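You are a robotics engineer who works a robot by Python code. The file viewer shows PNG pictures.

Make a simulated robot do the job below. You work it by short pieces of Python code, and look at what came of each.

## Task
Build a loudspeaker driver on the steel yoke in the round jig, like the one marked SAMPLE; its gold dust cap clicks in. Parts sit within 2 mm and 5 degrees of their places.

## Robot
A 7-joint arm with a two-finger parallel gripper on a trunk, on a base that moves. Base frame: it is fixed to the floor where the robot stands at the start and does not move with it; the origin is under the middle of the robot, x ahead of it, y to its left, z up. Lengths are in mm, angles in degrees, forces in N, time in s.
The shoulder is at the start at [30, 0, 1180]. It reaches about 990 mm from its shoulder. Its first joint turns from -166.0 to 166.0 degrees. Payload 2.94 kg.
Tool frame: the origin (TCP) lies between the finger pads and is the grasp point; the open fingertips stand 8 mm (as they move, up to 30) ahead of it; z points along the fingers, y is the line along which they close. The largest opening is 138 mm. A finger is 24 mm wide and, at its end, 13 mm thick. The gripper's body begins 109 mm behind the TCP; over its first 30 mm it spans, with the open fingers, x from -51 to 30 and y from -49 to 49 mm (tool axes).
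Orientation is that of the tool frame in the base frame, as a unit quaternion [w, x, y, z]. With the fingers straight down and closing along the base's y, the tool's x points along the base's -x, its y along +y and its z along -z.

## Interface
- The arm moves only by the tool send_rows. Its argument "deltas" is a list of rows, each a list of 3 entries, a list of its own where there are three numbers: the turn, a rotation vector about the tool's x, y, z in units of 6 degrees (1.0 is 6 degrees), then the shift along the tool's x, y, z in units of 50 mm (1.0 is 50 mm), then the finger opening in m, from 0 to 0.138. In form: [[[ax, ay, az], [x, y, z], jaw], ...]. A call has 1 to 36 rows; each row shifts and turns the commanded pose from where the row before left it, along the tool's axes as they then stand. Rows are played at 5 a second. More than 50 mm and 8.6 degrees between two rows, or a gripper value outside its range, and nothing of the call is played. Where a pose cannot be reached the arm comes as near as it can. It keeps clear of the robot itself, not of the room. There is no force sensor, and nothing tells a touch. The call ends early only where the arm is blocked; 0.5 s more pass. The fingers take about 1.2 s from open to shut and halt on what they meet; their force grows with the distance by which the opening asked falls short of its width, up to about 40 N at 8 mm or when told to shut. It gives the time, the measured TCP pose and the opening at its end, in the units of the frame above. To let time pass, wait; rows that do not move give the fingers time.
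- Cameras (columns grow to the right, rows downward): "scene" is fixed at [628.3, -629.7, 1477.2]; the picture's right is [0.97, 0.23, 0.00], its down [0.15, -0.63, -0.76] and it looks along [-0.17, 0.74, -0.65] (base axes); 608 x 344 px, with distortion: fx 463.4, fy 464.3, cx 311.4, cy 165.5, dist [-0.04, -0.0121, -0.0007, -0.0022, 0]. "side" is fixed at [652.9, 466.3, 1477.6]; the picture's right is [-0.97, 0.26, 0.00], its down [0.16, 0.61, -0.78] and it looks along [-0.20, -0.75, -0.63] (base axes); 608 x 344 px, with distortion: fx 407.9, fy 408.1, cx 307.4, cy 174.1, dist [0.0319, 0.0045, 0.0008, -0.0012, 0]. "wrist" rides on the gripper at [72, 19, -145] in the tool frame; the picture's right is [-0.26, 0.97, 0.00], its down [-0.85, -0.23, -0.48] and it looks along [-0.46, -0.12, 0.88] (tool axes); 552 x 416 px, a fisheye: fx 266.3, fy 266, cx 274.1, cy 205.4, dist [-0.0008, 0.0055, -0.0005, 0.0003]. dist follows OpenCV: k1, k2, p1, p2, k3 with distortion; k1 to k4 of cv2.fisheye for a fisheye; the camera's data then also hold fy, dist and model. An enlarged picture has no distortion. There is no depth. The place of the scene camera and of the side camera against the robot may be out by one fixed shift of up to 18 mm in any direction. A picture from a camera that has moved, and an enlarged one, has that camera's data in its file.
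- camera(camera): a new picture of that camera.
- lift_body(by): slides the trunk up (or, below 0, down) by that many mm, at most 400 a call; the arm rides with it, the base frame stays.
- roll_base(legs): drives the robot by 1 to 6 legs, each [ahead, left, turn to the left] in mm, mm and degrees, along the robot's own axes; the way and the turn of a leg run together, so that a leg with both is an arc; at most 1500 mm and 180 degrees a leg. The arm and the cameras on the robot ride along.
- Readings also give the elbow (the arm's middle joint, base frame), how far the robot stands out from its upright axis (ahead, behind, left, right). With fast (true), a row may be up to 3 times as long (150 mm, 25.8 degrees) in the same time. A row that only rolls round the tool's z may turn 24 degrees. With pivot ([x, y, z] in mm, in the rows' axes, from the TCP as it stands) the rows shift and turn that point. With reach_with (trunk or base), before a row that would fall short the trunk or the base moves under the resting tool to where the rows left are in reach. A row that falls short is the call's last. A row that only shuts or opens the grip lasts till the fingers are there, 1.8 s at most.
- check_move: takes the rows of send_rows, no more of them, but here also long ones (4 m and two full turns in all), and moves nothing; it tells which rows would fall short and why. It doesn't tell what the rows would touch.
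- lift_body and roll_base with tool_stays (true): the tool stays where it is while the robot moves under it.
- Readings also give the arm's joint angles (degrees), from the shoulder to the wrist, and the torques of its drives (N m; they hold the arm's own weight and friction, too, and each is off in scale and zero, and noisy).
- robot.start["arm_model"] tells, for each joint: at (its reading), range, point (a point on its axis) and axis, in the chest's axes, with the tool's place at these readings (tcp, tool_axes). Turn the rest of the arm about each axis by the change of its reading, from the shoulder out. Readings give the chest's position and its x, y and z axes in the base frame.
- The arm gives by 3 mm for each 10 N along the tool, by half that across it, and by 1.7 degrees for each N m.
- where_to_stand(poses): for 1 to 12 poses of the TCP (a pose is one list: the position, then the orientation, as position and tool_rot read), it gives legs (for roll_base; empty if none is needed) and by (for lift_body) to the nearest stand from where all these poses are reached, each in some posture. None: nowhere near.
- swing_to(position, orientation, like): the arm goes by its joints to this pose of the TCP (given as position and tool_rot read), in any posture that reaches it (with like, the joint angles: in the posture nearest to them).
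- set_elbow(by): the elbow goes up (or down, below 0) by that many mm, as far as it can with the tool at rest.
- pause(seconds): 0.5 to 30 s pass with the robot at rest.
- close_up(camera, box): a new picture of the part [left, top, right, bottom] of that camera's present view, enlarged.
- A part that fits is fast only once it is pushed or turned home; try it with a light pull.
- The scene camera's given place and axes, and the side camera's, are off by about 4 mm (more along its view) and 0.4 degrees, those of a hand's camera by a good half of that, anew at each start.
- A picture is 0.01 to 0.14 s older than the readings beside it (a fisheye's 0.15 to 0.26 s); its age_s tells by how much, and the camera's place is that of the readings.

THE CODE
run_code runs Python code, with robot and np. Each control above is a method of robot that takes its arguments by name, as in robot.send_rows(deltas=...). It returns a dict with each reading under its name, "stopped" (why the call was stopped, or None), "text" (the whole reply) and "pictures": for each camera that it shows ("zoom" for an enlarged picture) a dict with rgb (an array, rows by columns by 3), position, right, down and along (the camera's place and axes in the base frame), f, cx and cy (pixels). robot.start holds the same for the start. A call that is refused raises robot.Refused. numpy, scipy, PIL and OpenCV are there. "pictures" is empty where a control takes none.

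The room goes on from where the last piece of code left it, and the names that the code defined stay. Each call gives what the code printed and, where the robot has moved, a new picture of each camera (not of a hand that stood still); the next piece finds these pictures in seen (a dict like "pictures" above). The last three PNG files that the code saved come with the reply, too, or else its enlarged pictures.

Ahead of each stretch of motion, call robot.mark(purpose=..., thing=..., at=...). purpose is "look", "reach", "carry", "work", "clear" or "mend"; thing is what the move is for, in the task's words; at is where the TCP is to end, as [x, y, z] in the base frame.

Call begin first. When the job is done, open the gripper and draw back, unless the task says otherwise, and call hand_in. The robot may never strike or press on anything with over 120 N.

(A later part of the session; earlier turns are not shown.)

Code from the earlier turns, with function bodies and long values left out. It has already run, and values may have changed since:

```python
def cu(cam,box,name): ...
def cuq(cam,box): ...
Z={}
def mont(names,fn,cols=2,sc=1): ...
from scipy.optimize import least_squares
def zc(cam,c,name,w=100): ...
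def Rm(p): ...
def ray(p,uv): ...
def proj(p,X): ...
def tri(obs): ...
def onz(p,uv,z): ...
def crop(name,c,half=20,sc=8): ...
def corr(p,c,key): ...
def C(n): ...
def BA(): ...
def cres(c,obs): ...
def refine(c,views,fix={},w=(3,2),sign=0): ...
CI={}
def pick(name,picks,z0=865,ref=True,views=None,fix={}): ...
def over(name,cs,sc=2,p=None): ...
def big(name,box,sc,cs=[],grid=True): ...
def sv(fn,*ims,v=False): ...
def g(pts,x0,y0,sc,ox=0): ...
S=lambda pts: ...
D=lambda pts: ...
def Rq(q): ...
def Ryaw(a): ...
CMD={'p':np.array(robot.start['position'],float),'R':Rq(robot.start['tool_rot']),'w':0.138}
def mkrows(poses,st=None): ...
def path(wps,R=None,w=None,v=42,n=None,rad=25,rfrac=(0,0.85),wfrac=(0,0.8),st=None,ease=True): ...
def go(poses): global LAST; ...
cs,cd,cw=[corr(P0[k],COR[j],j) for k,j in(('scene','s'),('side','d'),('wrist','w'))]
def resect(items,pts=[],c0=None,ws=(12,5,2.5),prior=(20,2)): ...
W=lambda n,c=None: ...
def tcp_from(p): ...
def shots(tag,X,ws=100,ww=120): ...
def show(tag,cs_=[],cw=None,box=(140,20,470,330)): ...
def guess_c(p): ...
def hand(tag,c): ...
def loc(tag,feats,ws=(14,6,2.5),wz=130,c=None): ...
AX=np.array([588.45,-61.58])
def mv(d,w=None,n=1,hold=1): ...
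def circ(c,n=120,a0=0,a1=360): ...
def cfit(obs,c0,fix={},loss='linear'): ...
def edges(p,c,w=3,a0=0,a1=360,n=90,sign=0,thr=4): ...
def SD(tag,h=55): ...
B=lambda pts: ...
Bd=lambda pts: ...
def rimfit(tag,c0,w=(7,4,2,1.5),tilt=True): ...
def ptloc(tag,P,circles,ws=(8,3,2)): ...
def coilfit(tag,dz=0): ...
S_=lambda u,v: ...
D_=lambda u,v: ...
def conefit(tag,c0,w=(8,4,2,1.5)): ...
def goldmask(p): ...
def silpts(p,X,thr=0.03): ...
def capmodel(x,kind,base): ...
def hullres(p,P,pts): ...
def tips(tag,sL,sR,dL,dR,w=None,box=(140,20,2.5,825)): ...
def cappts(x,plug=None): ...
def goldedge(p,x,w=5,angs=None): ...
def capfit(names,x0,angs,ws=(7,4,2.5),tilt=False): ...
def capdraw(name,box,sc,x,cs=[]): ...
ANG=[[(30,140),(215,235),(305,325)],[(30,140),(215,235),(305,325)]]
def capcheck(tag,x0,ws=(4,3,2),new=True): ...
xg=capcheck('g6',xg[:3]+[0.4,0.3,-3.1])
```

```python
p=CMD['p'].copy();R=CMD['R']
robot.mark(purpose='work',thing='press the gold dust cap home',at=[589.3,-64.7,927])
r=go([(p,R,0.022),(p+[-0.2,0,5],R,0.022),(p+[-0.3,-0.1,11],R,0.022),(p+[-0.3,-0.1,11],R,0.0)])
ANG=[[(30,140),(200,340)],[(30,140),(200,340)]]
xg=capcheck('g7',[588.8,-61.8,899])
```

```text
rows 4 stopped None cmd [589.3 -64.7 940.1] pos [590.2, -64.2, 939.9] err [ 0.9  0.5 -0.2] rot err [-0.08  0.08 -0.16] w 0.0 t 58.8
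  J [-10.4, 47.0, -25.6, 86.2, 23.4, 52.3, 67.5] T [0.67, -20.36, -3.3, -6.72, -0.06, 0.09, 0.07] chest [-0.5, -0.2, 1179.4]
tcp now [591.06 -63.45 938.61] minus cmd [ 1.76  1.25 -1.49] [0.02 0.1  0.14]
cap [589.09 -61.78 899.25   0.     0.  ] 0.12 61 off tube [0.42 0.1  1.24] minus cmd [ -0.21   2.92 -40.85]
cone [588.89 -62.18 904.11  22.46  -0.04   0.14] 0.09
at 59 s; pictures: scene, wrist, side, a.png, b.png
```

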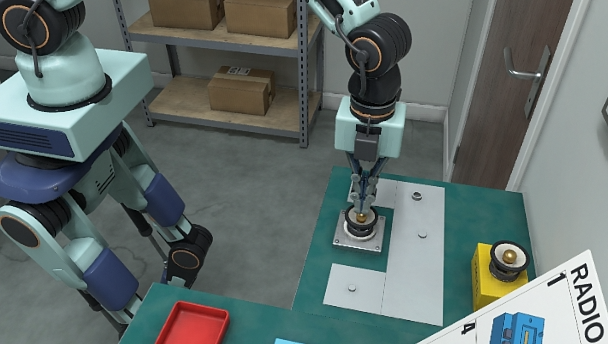

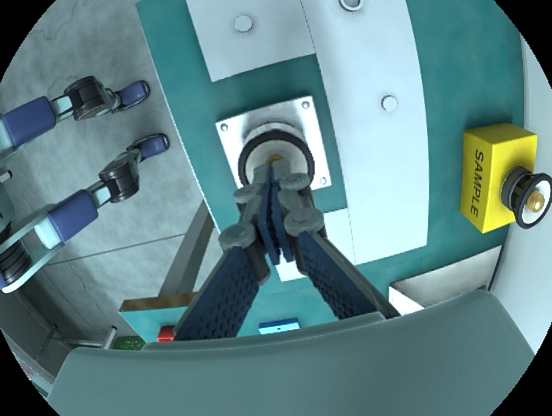

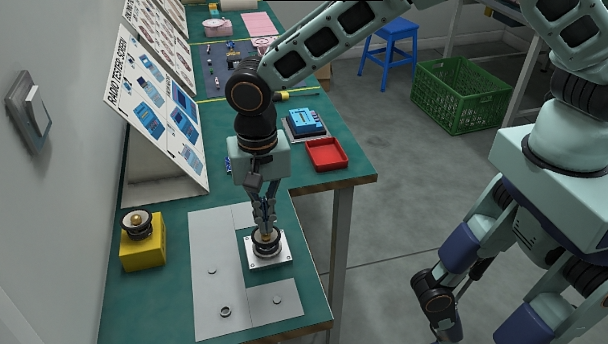

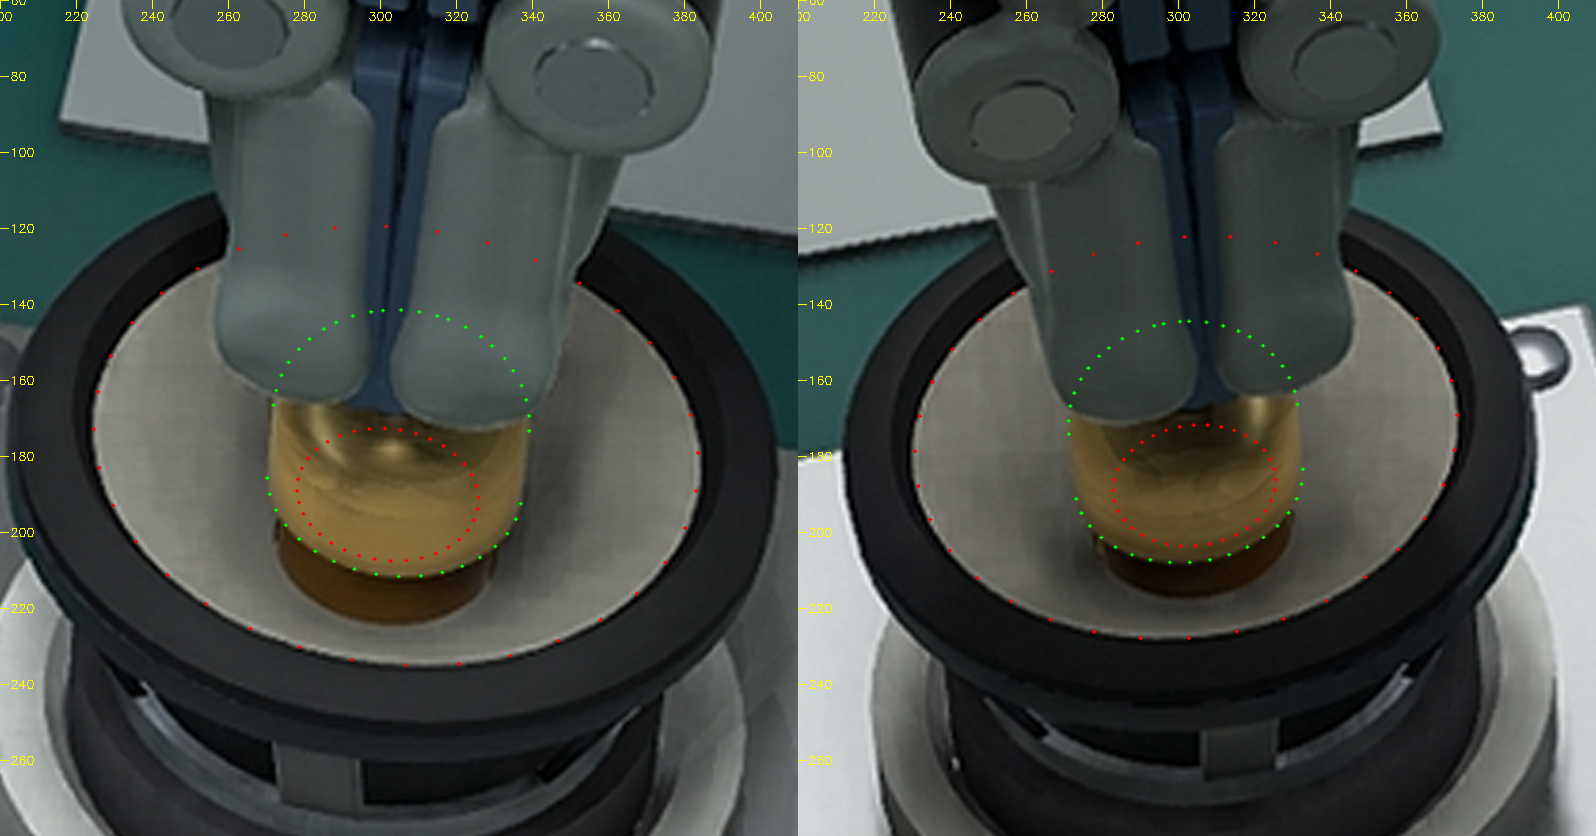

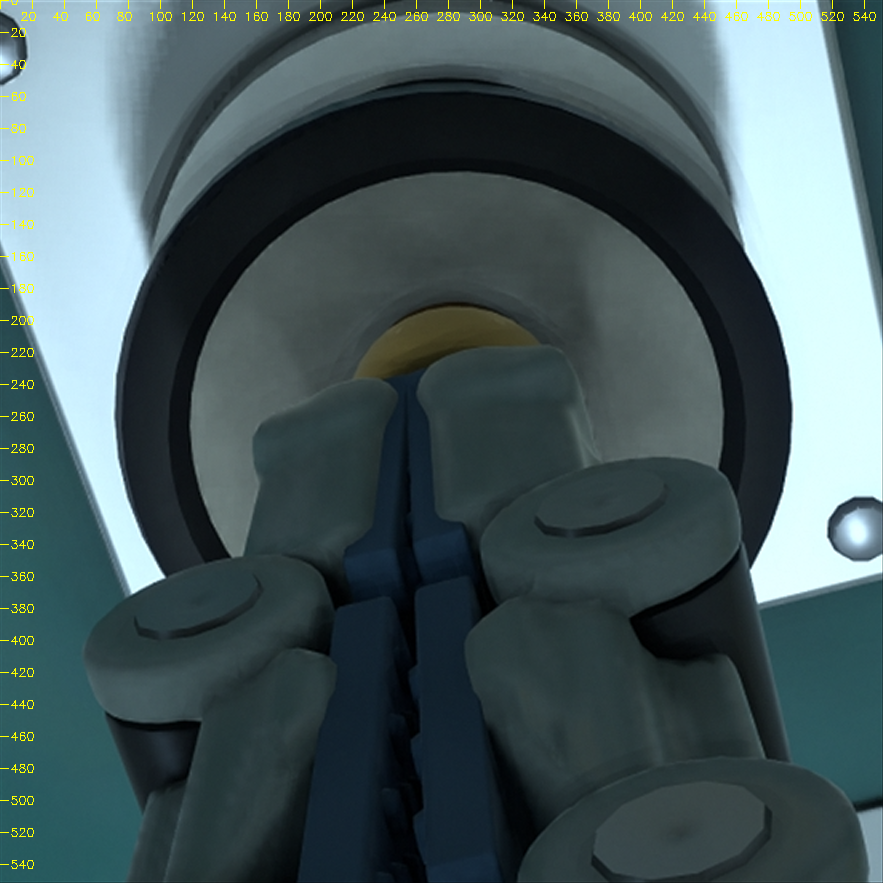

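```python
O=[('s_g7',g([(378,410)],200,60,3.8)[0],-12),('d_g7',g([(1208,397)],200,60,3.8,798)[0],12)]
s=least_squares(lambda x:np.concatenate([proj(C(n),x+[0,dy,0])[0]-uv for n,uv,dy in O]),[588.8,-61.8,919.]); print('tips',s.x,s.fun)
gap=s.x[2]-(xg[2]+13.06); print('gap',gap)
p=CMD['p']+[np.clip(588.9-s.x[0],-1,1)*0.6,np.clip(-61.8-s.x[1],-1,1)*0.6,0];R=CMD['R']; PRE=p.copy()
D_=gap+1.25+6
r=go([(p+[0,0,-z],R,0.0) for z in(gap*0.55,gap,gap+2.5,gap+5,D_,D_)])
ANG=[[(200,340)],[(200,340)]]
xg=capcheck('g8',[588.9,-61.8,898.3])
```

```text
tips [588.22 -62.76 920.11] [-0.22 -0.05 -0.24  0.06]
gap 7.7945169389369084
rows 6 stopped None cmd [589.71 -64.12 925.06] pos [590.3, -62.4, 930.5] err [0.59 1.72 5.44] rot err [-0.16 -0.16 -0.08] w 0.0 t 60.1
  J [-10.2, 47.9, -25.2, 86.2, 23.9, 51.1, 67.3] T [1.18, -13.81, -2.24, -4.09, -0.07, -0.13, 0.09] chest [-0.5, -0.5, 1179.4]
tcp now [590.56 -60.78 931.01] minus cmd [0.86 3.34 5.96] [-0.09 -0.28 -0.02]
cap [588.93 -61.89 897.86   0.     0.  ] 0.14 50 off tube [ 0.25  0.   -0.15] minus cmd [ -0.78   2.24 -27.19]
cone [588.95 -62.3  904.02  22.46  -0.11   0.38] 0.07
at 60 s; pictures: scene, wrist, side, a.png, b.png
```

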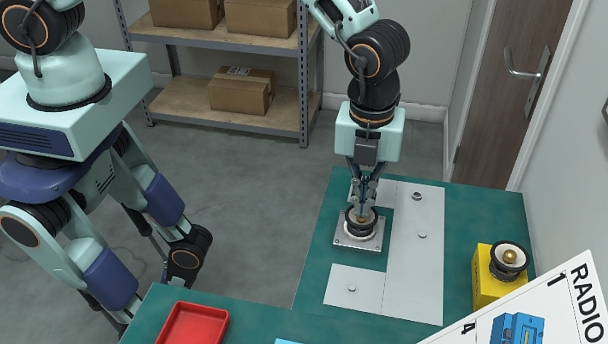

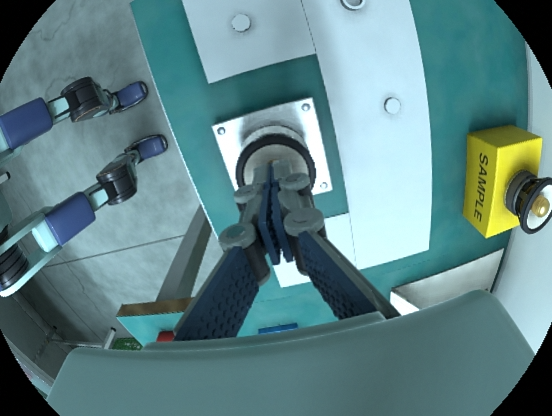

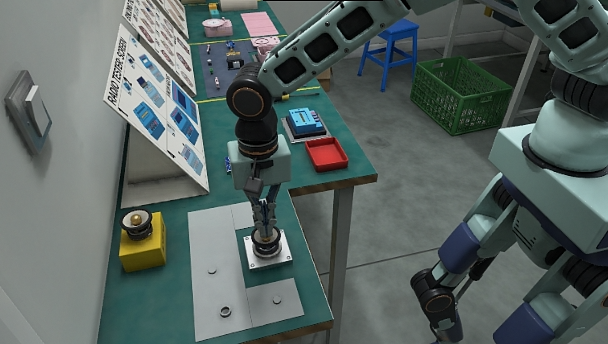

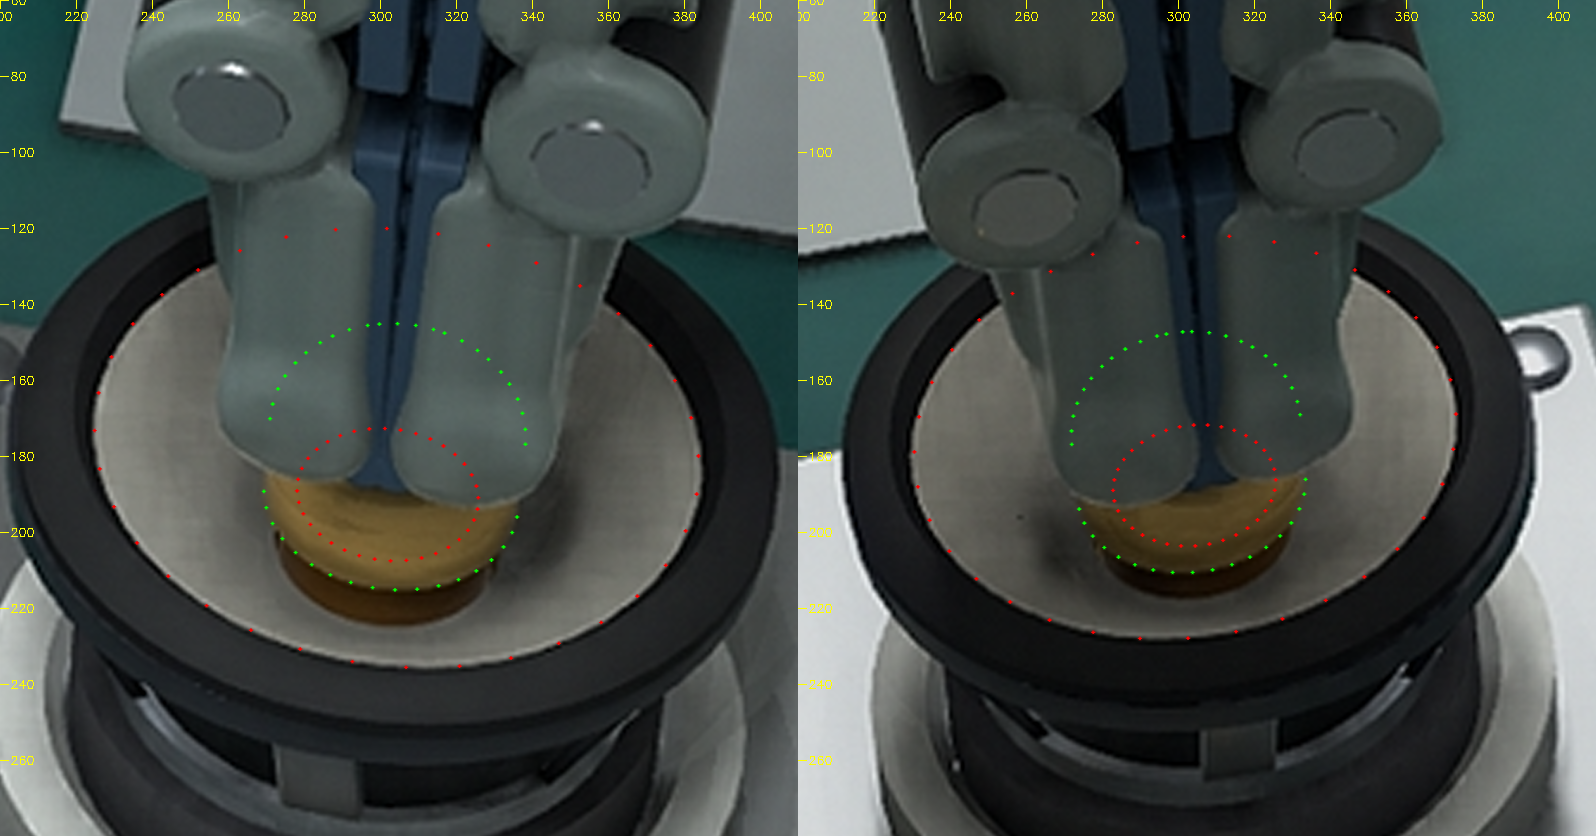

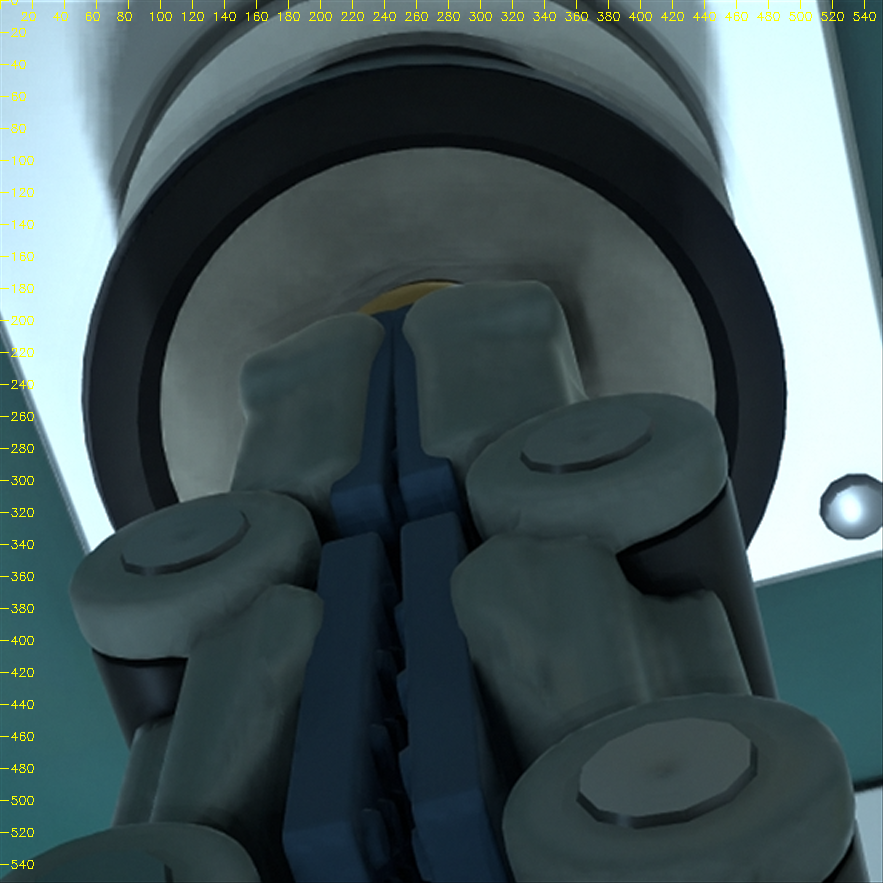

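```python
p=CMD['p'].copy();R=CMD['R']
r=go([(p+[0,0,-2],R,0.0),(p+[0,0,-3.5],R,0.0),(p+[0,0,-3.5],R,0.0)])
robot.mark(purpose='work',thing='check the gold dust cap with a light pull',at=[589.7,-64.4,931.5])
q=np.array([589.7,-64.4,0])
r=go([(q+[0,0,928],R,0.0),(q+[0,0,936],R,0.0),(q+[0,0,936],R,0.0225),(q+[0,0,932.5],R,0.0225),(q+[0,0,930.2],R,0.0225),(q+[0,0,930.2],R,0.0225),(q+[0,0,930.2],R,0.0225)])
ANG=[[(30,140),(215,325)],[(30,140),(215,325)]]
xg=capcheck('g9',[588.9,-61.9,898.0])
```

```text
rows 3 stopped None cmd [589.71 -64.12 921.56] pos [590.6, -62.5, 930.3] err [0.89 1.62 8.74] rot err [-0.16 -0.16 -0.08] w 0.0 t 60.8
  J [-10.2, 48.1, -25.2, 86.0, 23.9, 51.1, 67.4] T [0.51, -11.11, -1.81, -3.03, 0.12, -0.57, 0.05] chest [-1.3, -0.3, 1179.5]
rows 7 stopped None cmd [589.7 -64.4 930.2] pos [589.8, -62.6, 930.0] err [ 0.1  1.8 -0.2] rot err [ 0.08 -0.08 -0.16] w 22.0 t 62.7
  J [-10.2, 47.7, -25.2, 86.5, 23.8, 51.0, 67.3] T [0.52, -20.55, -3.54, -6.56, 0.01, 0.0, 0.08] chest [-0.7, 0.8, 1179.8]
tcp now [589.83 -61.71 930.28] minus cmd [0.13 2.69 0.08] [0.02 0.02 0.02]
cap [588.76 -61.86 897.95   0.     0.  ] 0.19 88 off tube [ 0.08  0.02 -0.07] minus cmd [ -0.94   2.54 -32.25]
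cone [589.12 -62.2  903.96  22.46  -0.06  -0.29] 0.27
at 63 s; pictures: scene, wrist, side, a.png, b.png
```

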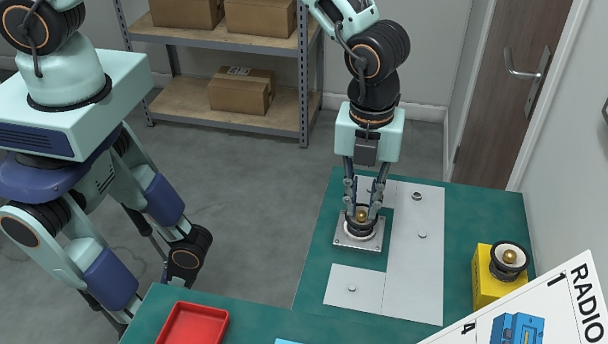

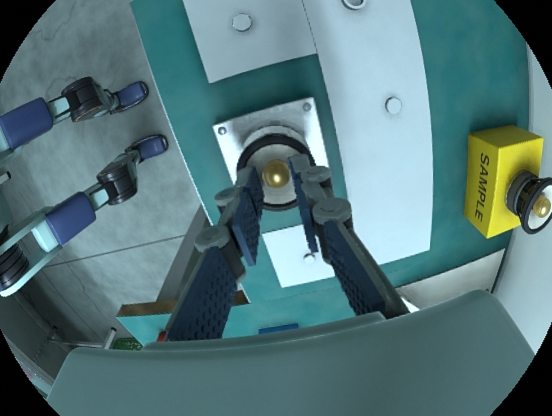

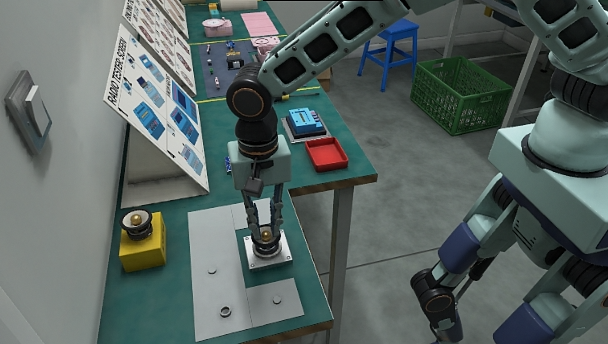

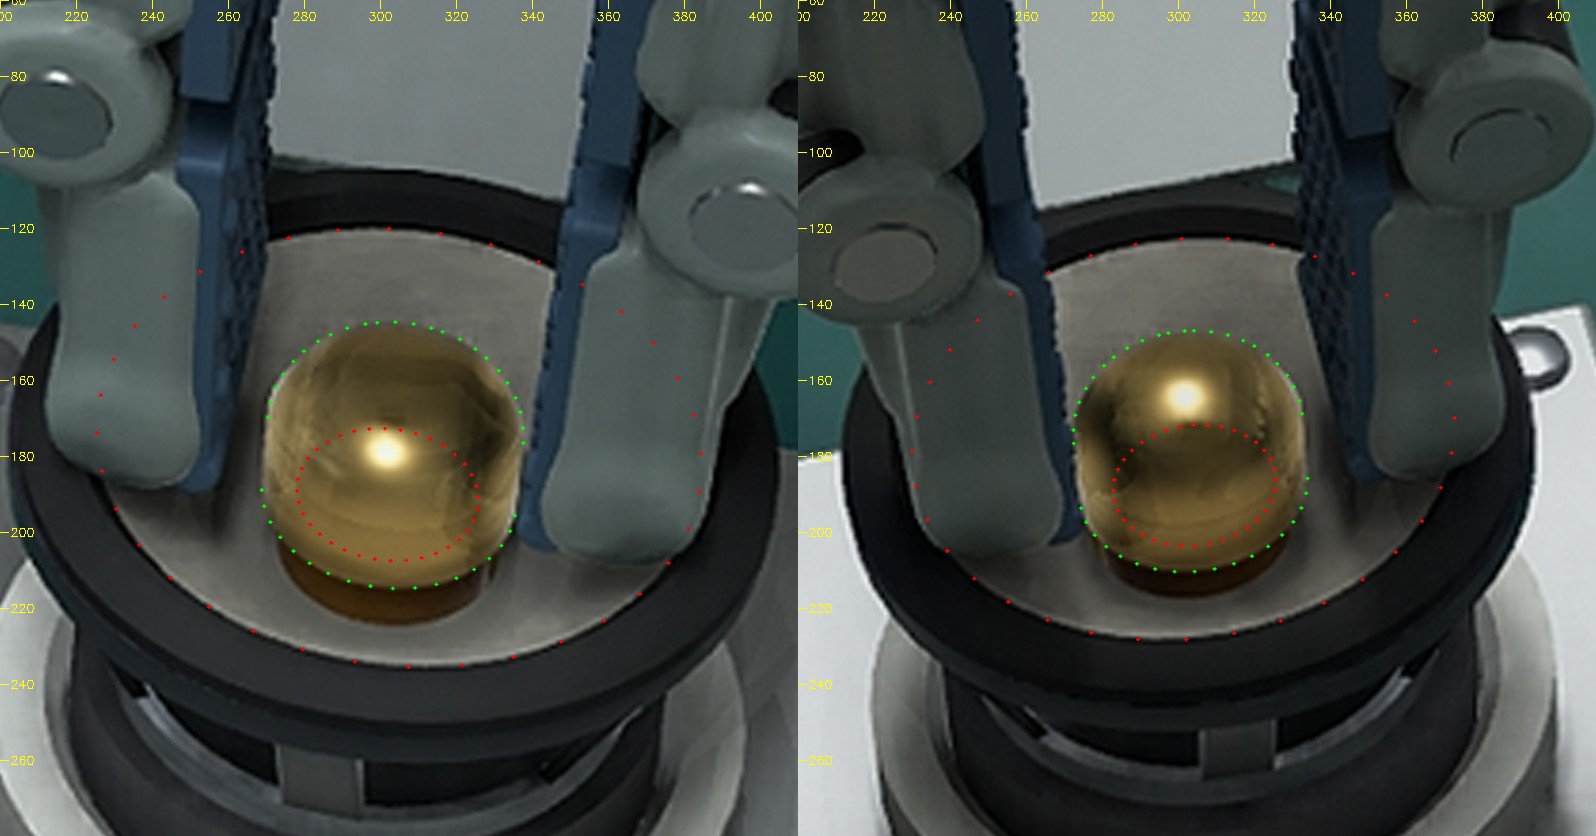

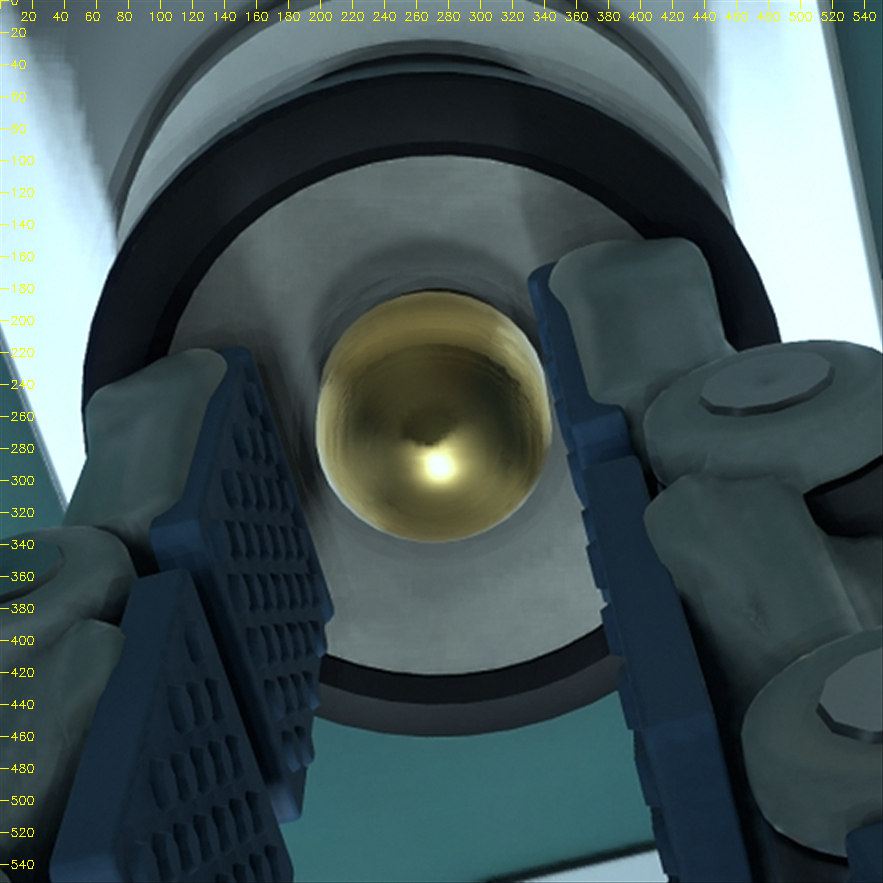

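```python
tp=tips('g9',(212,488),(527,547),(1078,541),(1354,476),box=(200,60,3.8,798))
print('tips against cap',tp[:3]-xg[:3])
```

```text
tips [588.38 -61.87 907.83  11.64] res [ 0.2  0.9 -0.  -0.9 -0.5 -1.3  0.6  1.2] minus cmd [ -1.32   2.53 -22.37]
tips against cap [-0.38 -0.    9.87]
at 63 s; pictures: none, as the robot has not moved
```

```python
p=CMD['p']+[0.2,0,-1.5];R=CMD['R']
r=go([(p,R,0.0225),(p,R,0.0225),(p,R,0.015)])
xa=capcheck('g10',[588.8,-61.9,898.0])
r=go([(p+[0,0,1.3],R,0.015),(p+[0,0,2.6],R,0.015),(p+[0,0,2.6],R,0.015)])
xb=capcheck('g11',[588.8,-61.9,899.2])
sv('c.png',big('s_g10',(200,100,410,290),3.8),big('s_g11',(200,100,410,290),3.8))
```

```text
rows 3 stopped None cmd [589.9 -64.4 928.7] pos [589.6, -64.8, 929.5] err [-0.3 -0.4  0.8] rot err [ 0.08  0.08 -0.16] w 16.9 t 63.8
  J [-10.2, 48.0, -25.1, 86.3, 23.8, 51.1, 67.4] T [0.26, -20.06, -3.28, -6.1, 0.03, -0.14, 0.08] chest [-0.9, 0.8, 1179.8]
tcp now [590.38 -63.05 928.  ] minus cmd [ 0.48  1.35 -0.7 ] [0.05 0.16 0.04]
cap [588.44 -61.68 897.92   0.     0.  ] 0.24 68 off tube [-0.24  0.2  -0.1 ] minus cmd [ -1.46   2.72 -30.78]
cone [588.42 -61.88 903.97  22.46  -0.03  -0.58] 0.24
rows 3 stopped None cmd [589.9 -64.4 931.3] pos [589.6, -63.5, 932.4] err [-0.3  0.9  1.1] rot err [ 0.08 -0.08 -0.16] w 16.9 t 64.5
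  J [-10.2, 47.7, -25.2, 86.3, 23.7, 51.3, 67.4] T [0.42, -20.31, -3.54, -6.76, -0.1, 0.11, 0.08] chest [-0.7, 0.8, 1179.7]
tcp now [591.25 -61.27 930.98] minus cmd [ 1.35  3.13 -0.32] [-0.03  0.13  0.09]
cap [588.33 -61.63 899.61   0.     0.  ] 0.29 78 off tube [-0.35  0.25  1.59] minus cmd [ -1.57   2.77 -31.69]
cone [588.42 -61.89 904.33  22.46  -0.05  -0.52] 0.26
at 65 s; pictures: scene, wrist, side, a.png, b.png, c.png
```

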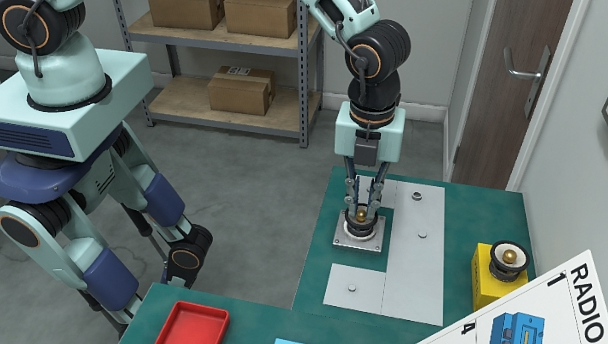

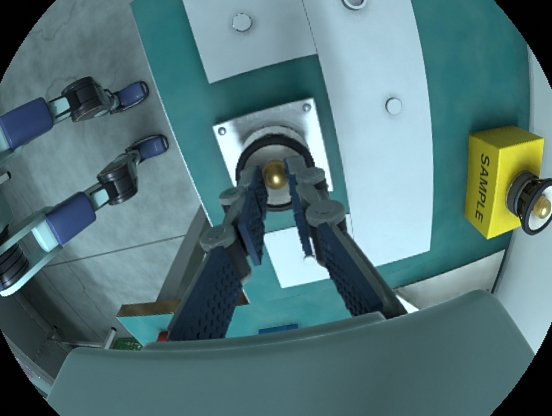

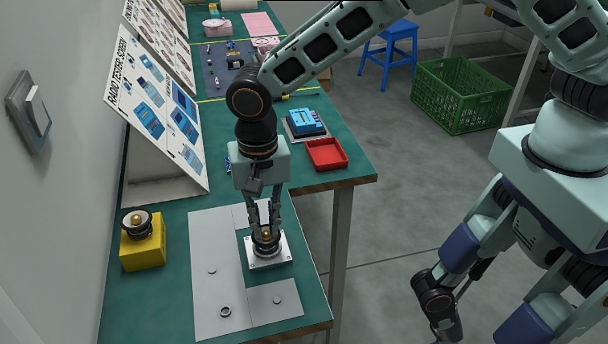

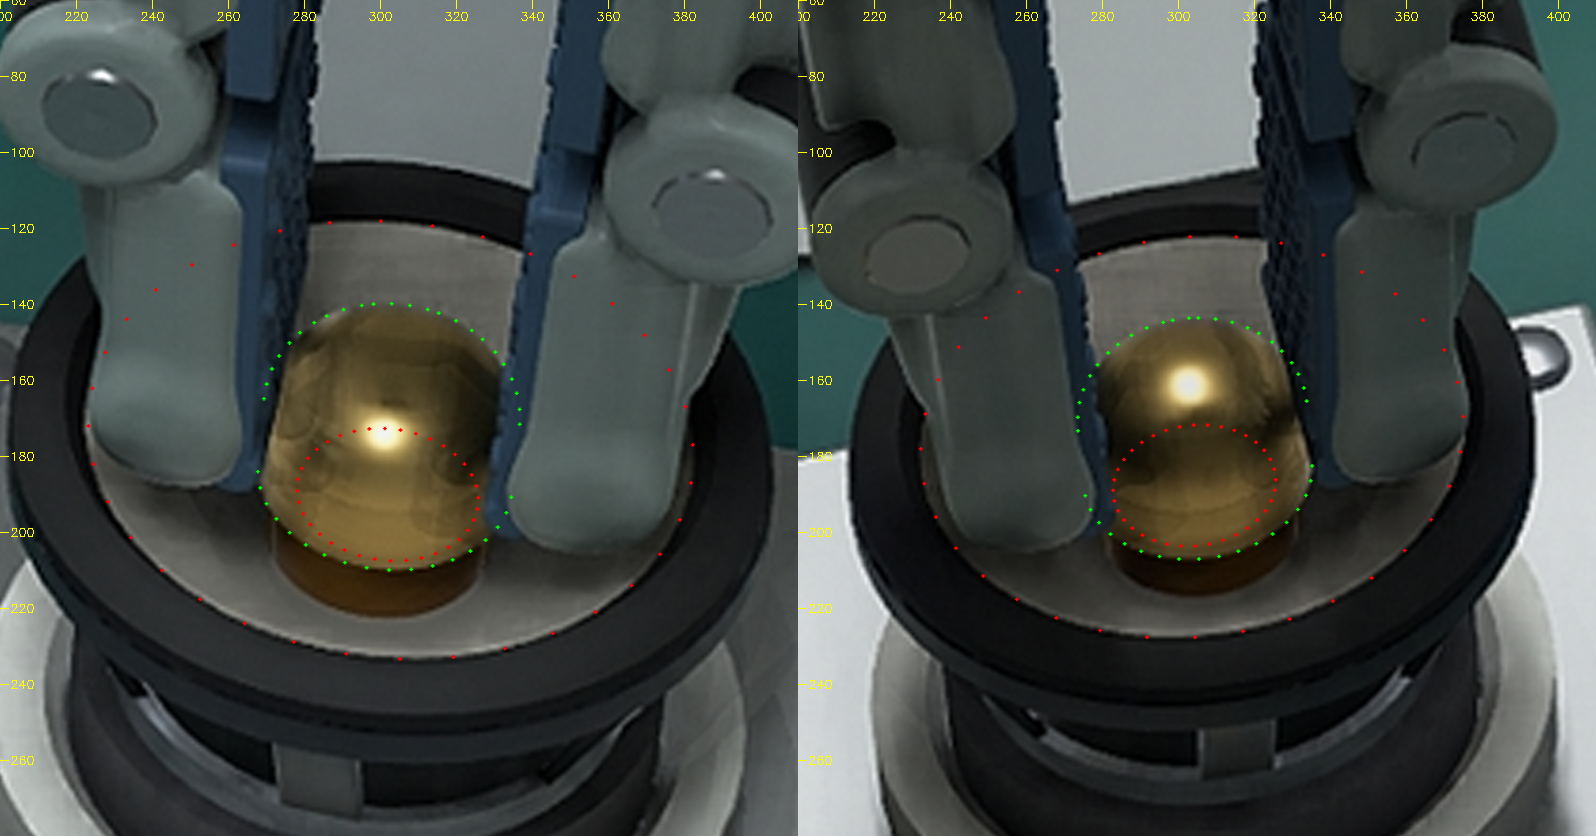

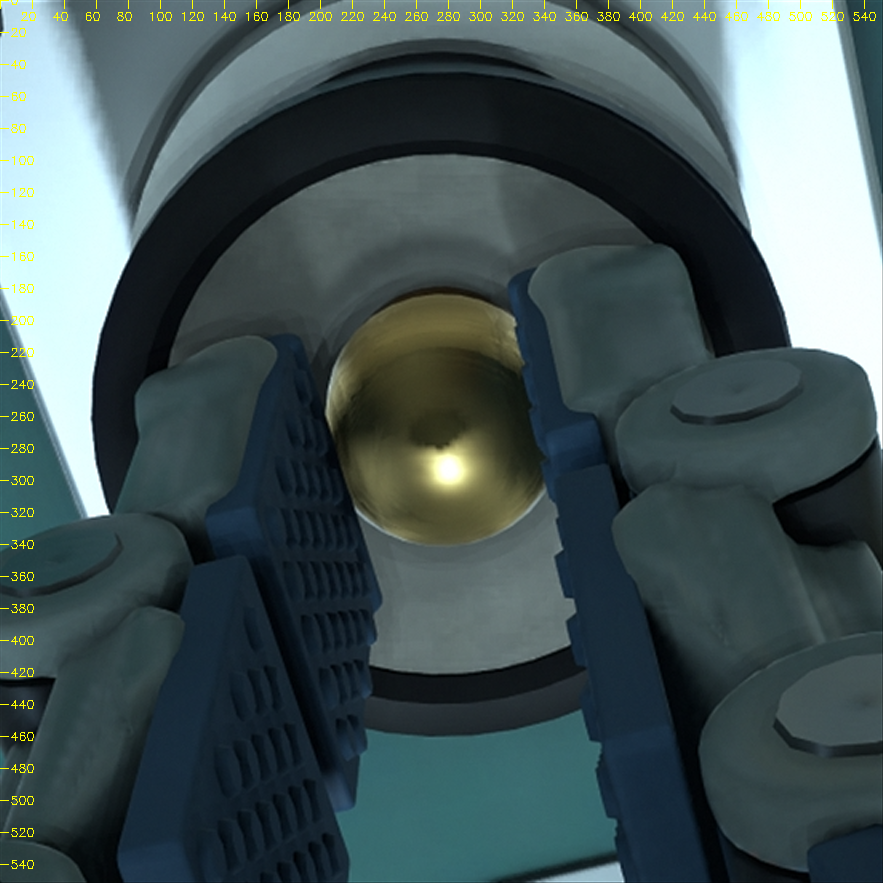

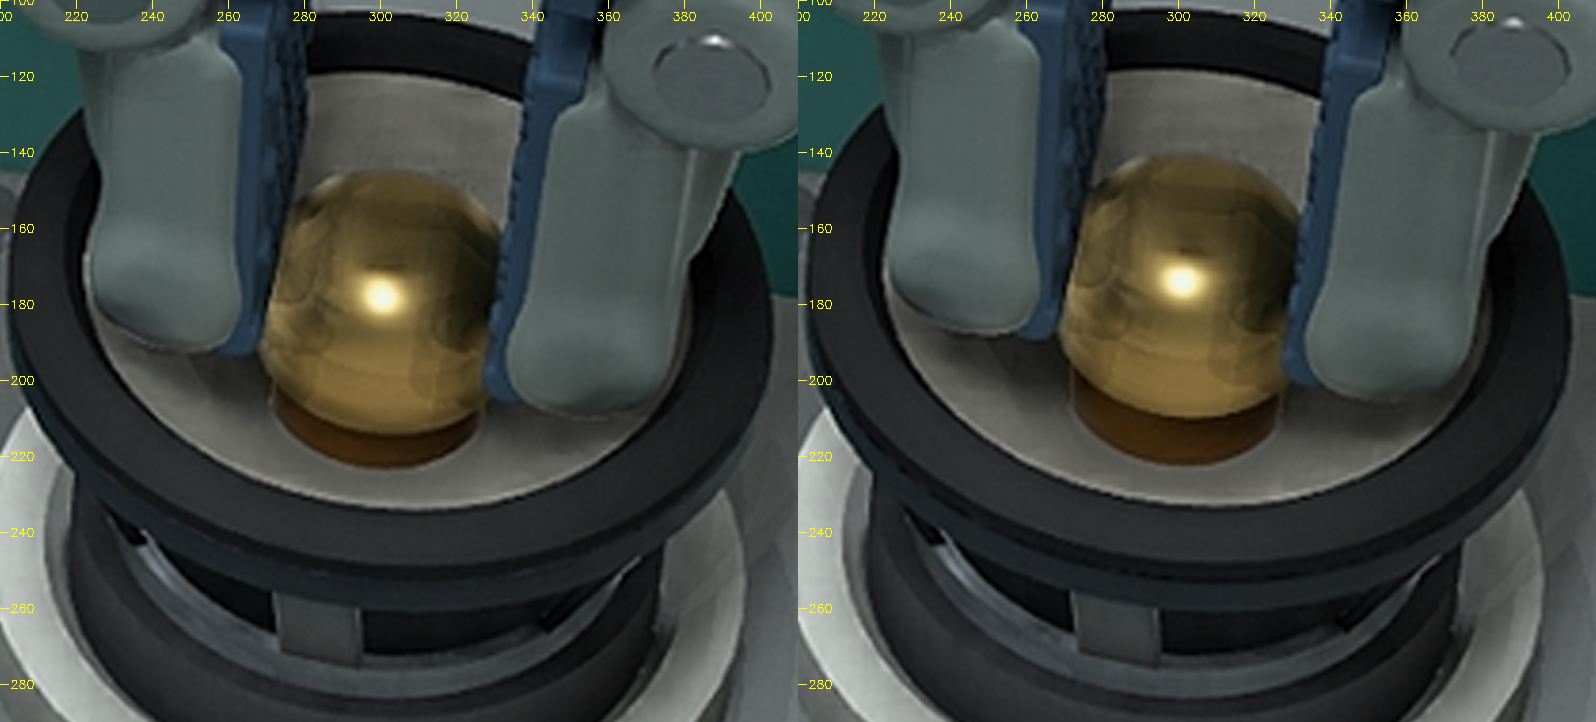

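```python
p=CMD['p']+[0,0,-2.2];R=CMD['R']
r=go([(p,R,0.015),(p,R,0.015)])
robot.mark(purpose='clear',thing='finished loudspeaker driver',at=[560,-62,1030])
st={'p':p+[0,0,8],'R':R,'w':0.024}
ps=[(p,R,0.021),(p+[0,0,8],R,0.024)]+path([[589.9,-64.4,990],[560,-62,1030]],w=0.090,v=25,wfrac=(0.1,0.95),st=st)
r=go(ps)
ANG=[None,None]
xf=capcheck('f1',[588.5,-61.7,898.0])
kw,e=refine(np.r_[588.4,-61.9,904,22.46,0,0],['s_f1','d_f1'],w=(3,1.5),sign=-1); print('cone',kw,e)
ks,e=refine(np.r_[CI['S_w'],0,0],['s_samp','d_samp'],w=(3,1.5),sign=-1); print('sample cone',ks,e)
xs,e=capfit(['s_samp','d_samp'],[819.2,-131.15,936.3],[None,None],(3,2)); print('sample cap',xs,e)
print('cap below cone edge: mine',round(kw[2]-xf[2],2),'sample',round(ks[2]-xs[2],2),'| cone edge above yoke plate: mine',round(kw[2]-870.87,2),'sample',round(ks[2]-909.2,2))
mg,e=refine(CI['mag'],[('s_f1',225,315),('d_f1',45,135)],fix={3:22.54},w=(2,1.5)); print('magnet',mg,e)
zc('scene',proj(cs,[*AX,892])[0],'s_fin',70);zc('side',proj(cd,[*AX,892])[0],'d_fin',70)
zc('scene',proj(cs,[819,-131,930])[0],'s_sfin',80);zc('side',proj(cd,[819,-131,930])[0],'d_sfin',72)
mont(['s_fin','s_sfin','d_fin','d_sfin'],'c.png',sc=1.25)
```

```text
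rows 2 stopped None cmd [589.9 -64.4 929.1] pos [590.5, -65.0, 930.1] err [ 0.6 -0.6  1. ] rot err [ 0.08  0.08 -0.16] w 16.9 t 65.0
  J [-10.1, 48.0, -25.1, 86.2, 23.8, 51.2, 67.3] T [1.31, -20.17, -3.3, -6.68, -0.08, 0.11, 0.04] chest [-0.7, 0.8, 1179.8]
rows 8 stopped None cmd [ 560.  -62. 1030.] pos [562.9, -59.9, 1031.5] err [2.9 2.1 1.5] rot err [-0.   -0.   -0.16] w 90.1 t 67.2
  J [-13.8, 35.5, -28.8, 90.3, 18.9, 59.1, 69.9] T [0.83, -17.33, -3.24, -7.67, -0.02, 0.09, 0.13] chest [-0.9, 0.8, 1179.7]
tcp now [ 561.96  -59.8  1029.8 ] minus cmd [ 1.96  2.2  -0.2 ] [-0.09 -0.02  0.05]
cap [588.66 -61.91 897.95   0.     0.  ] 0.19 159 off tube [-0.01 -0.02 -0.07] minus cmd [  28.66    0.09 -132.05]
cone [588.32 -62.05 903.96  22.46  -0.04  -0.27] 0.26
cone [588.3  -62.05 903.99  22.43  -0.01  -0.15] 0.2364486430332416
sample cone [ 819.09 -131.18  942.33   22.43    0.02    0.18] 0.27457539007525944
sample cap [ 819.12 -131.15  936.18    0.      0.  ] 0.23210457992476297
cap below cone edge: mine 6.04 sample 6.15 | cone edge above yoke plate: mine 33.12 sample 33.13
magnet [588.51 -61.5  881.01  22.54] 0.07482360954853656
at 67 s; pictures: scene, wrist, side, a.png, b.png, c.png
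```

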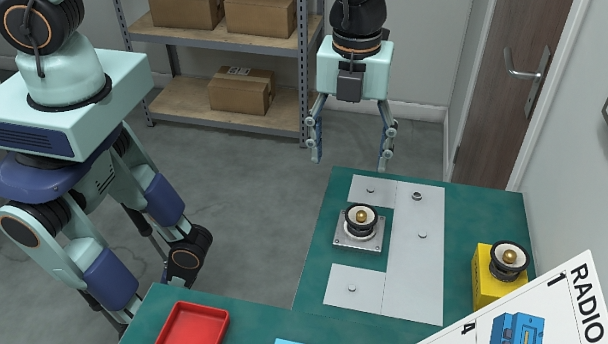

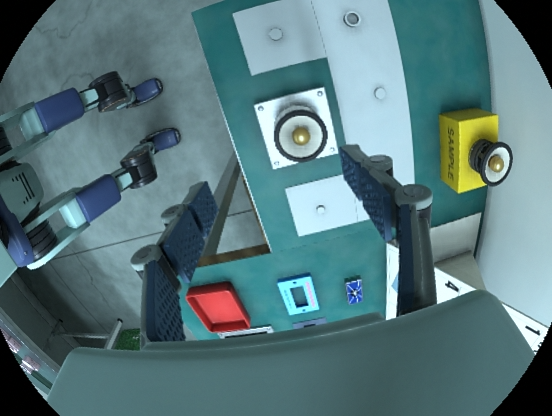

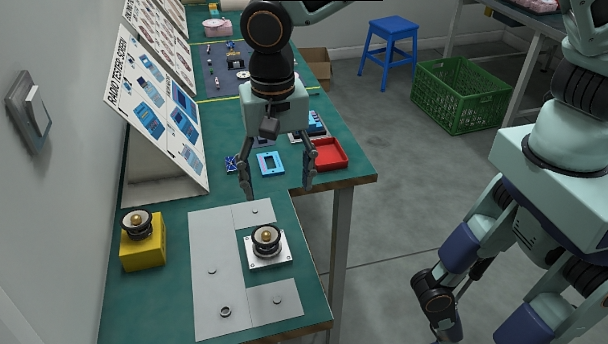

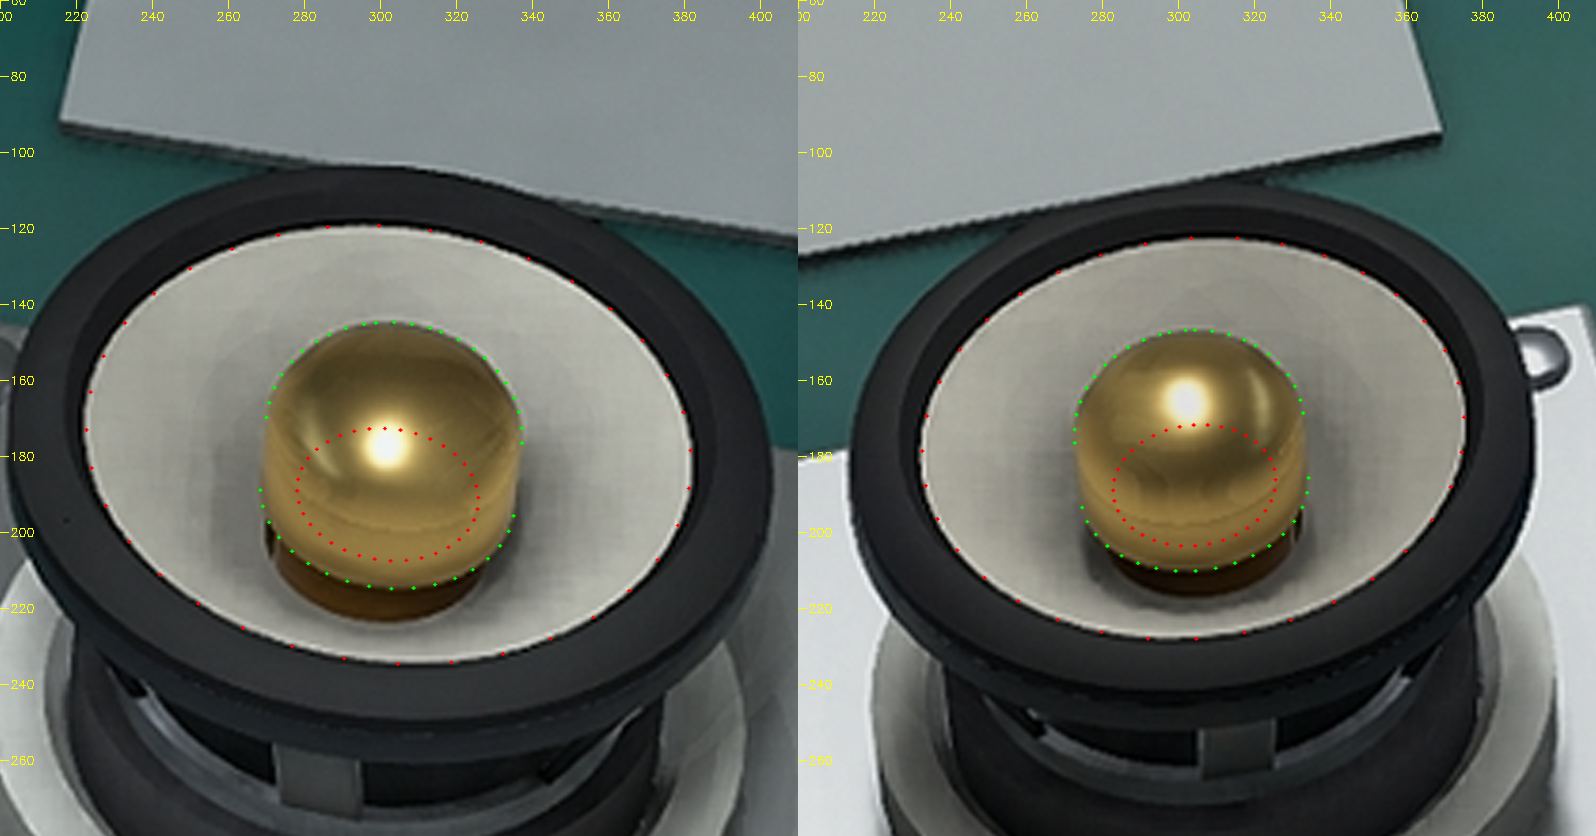

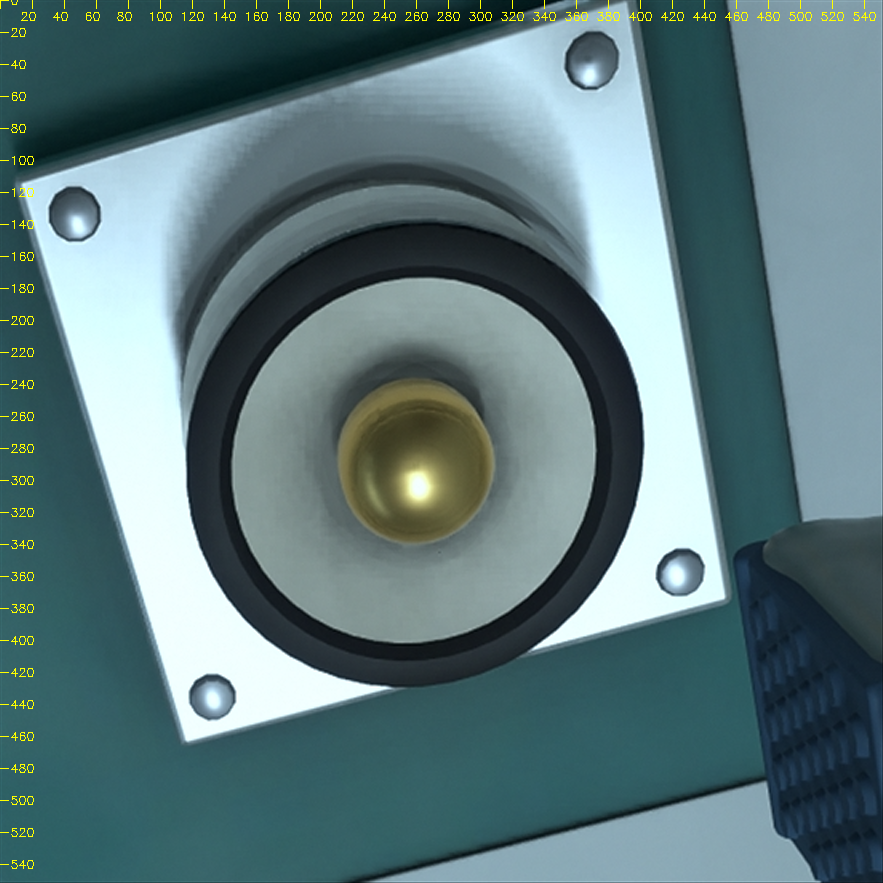

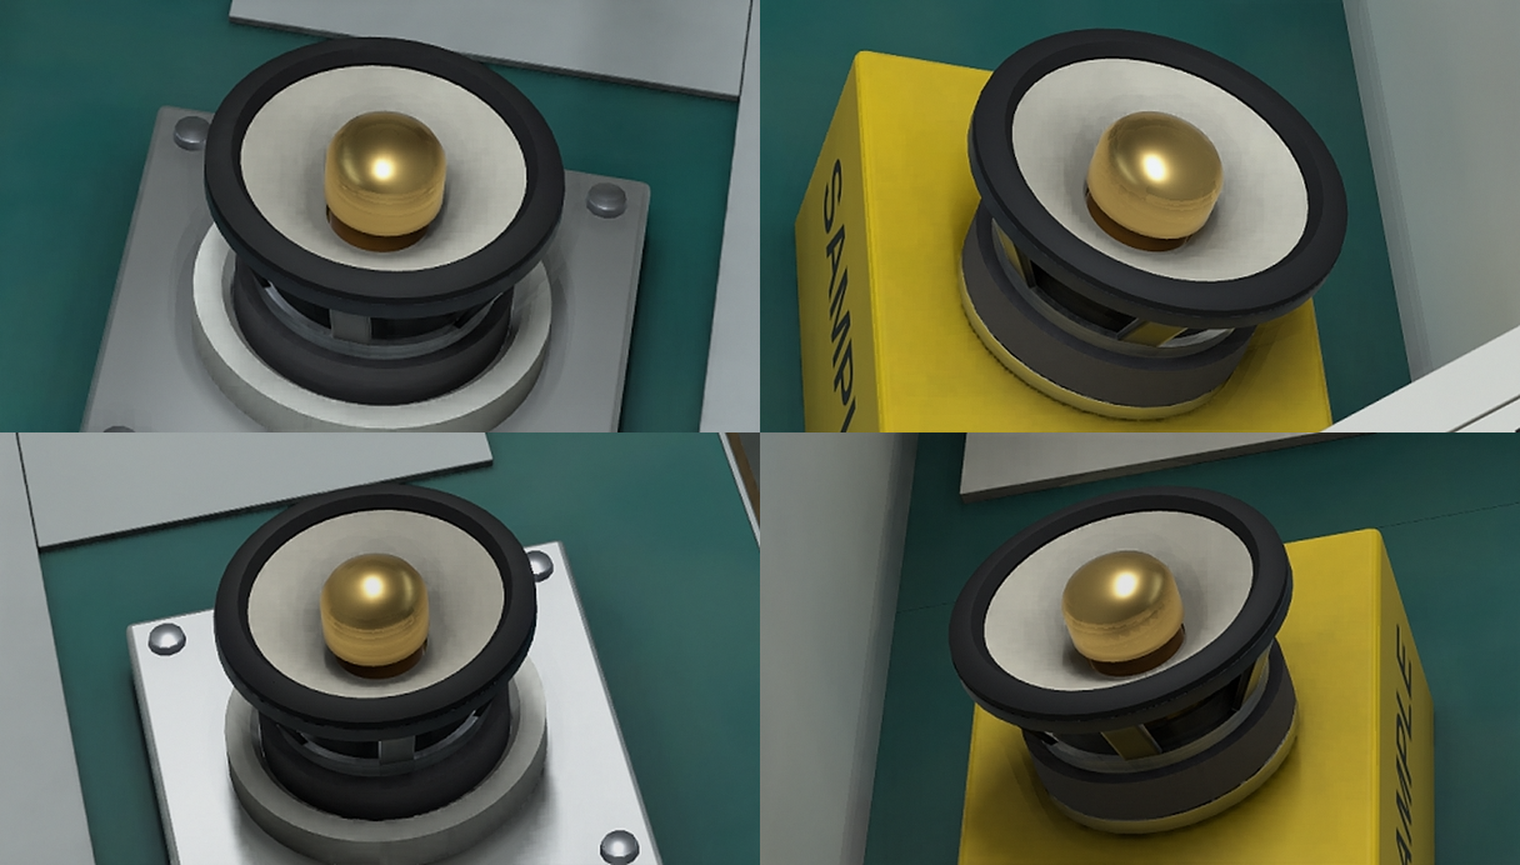

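Request:
hand_in()

```text
Handed in.
```

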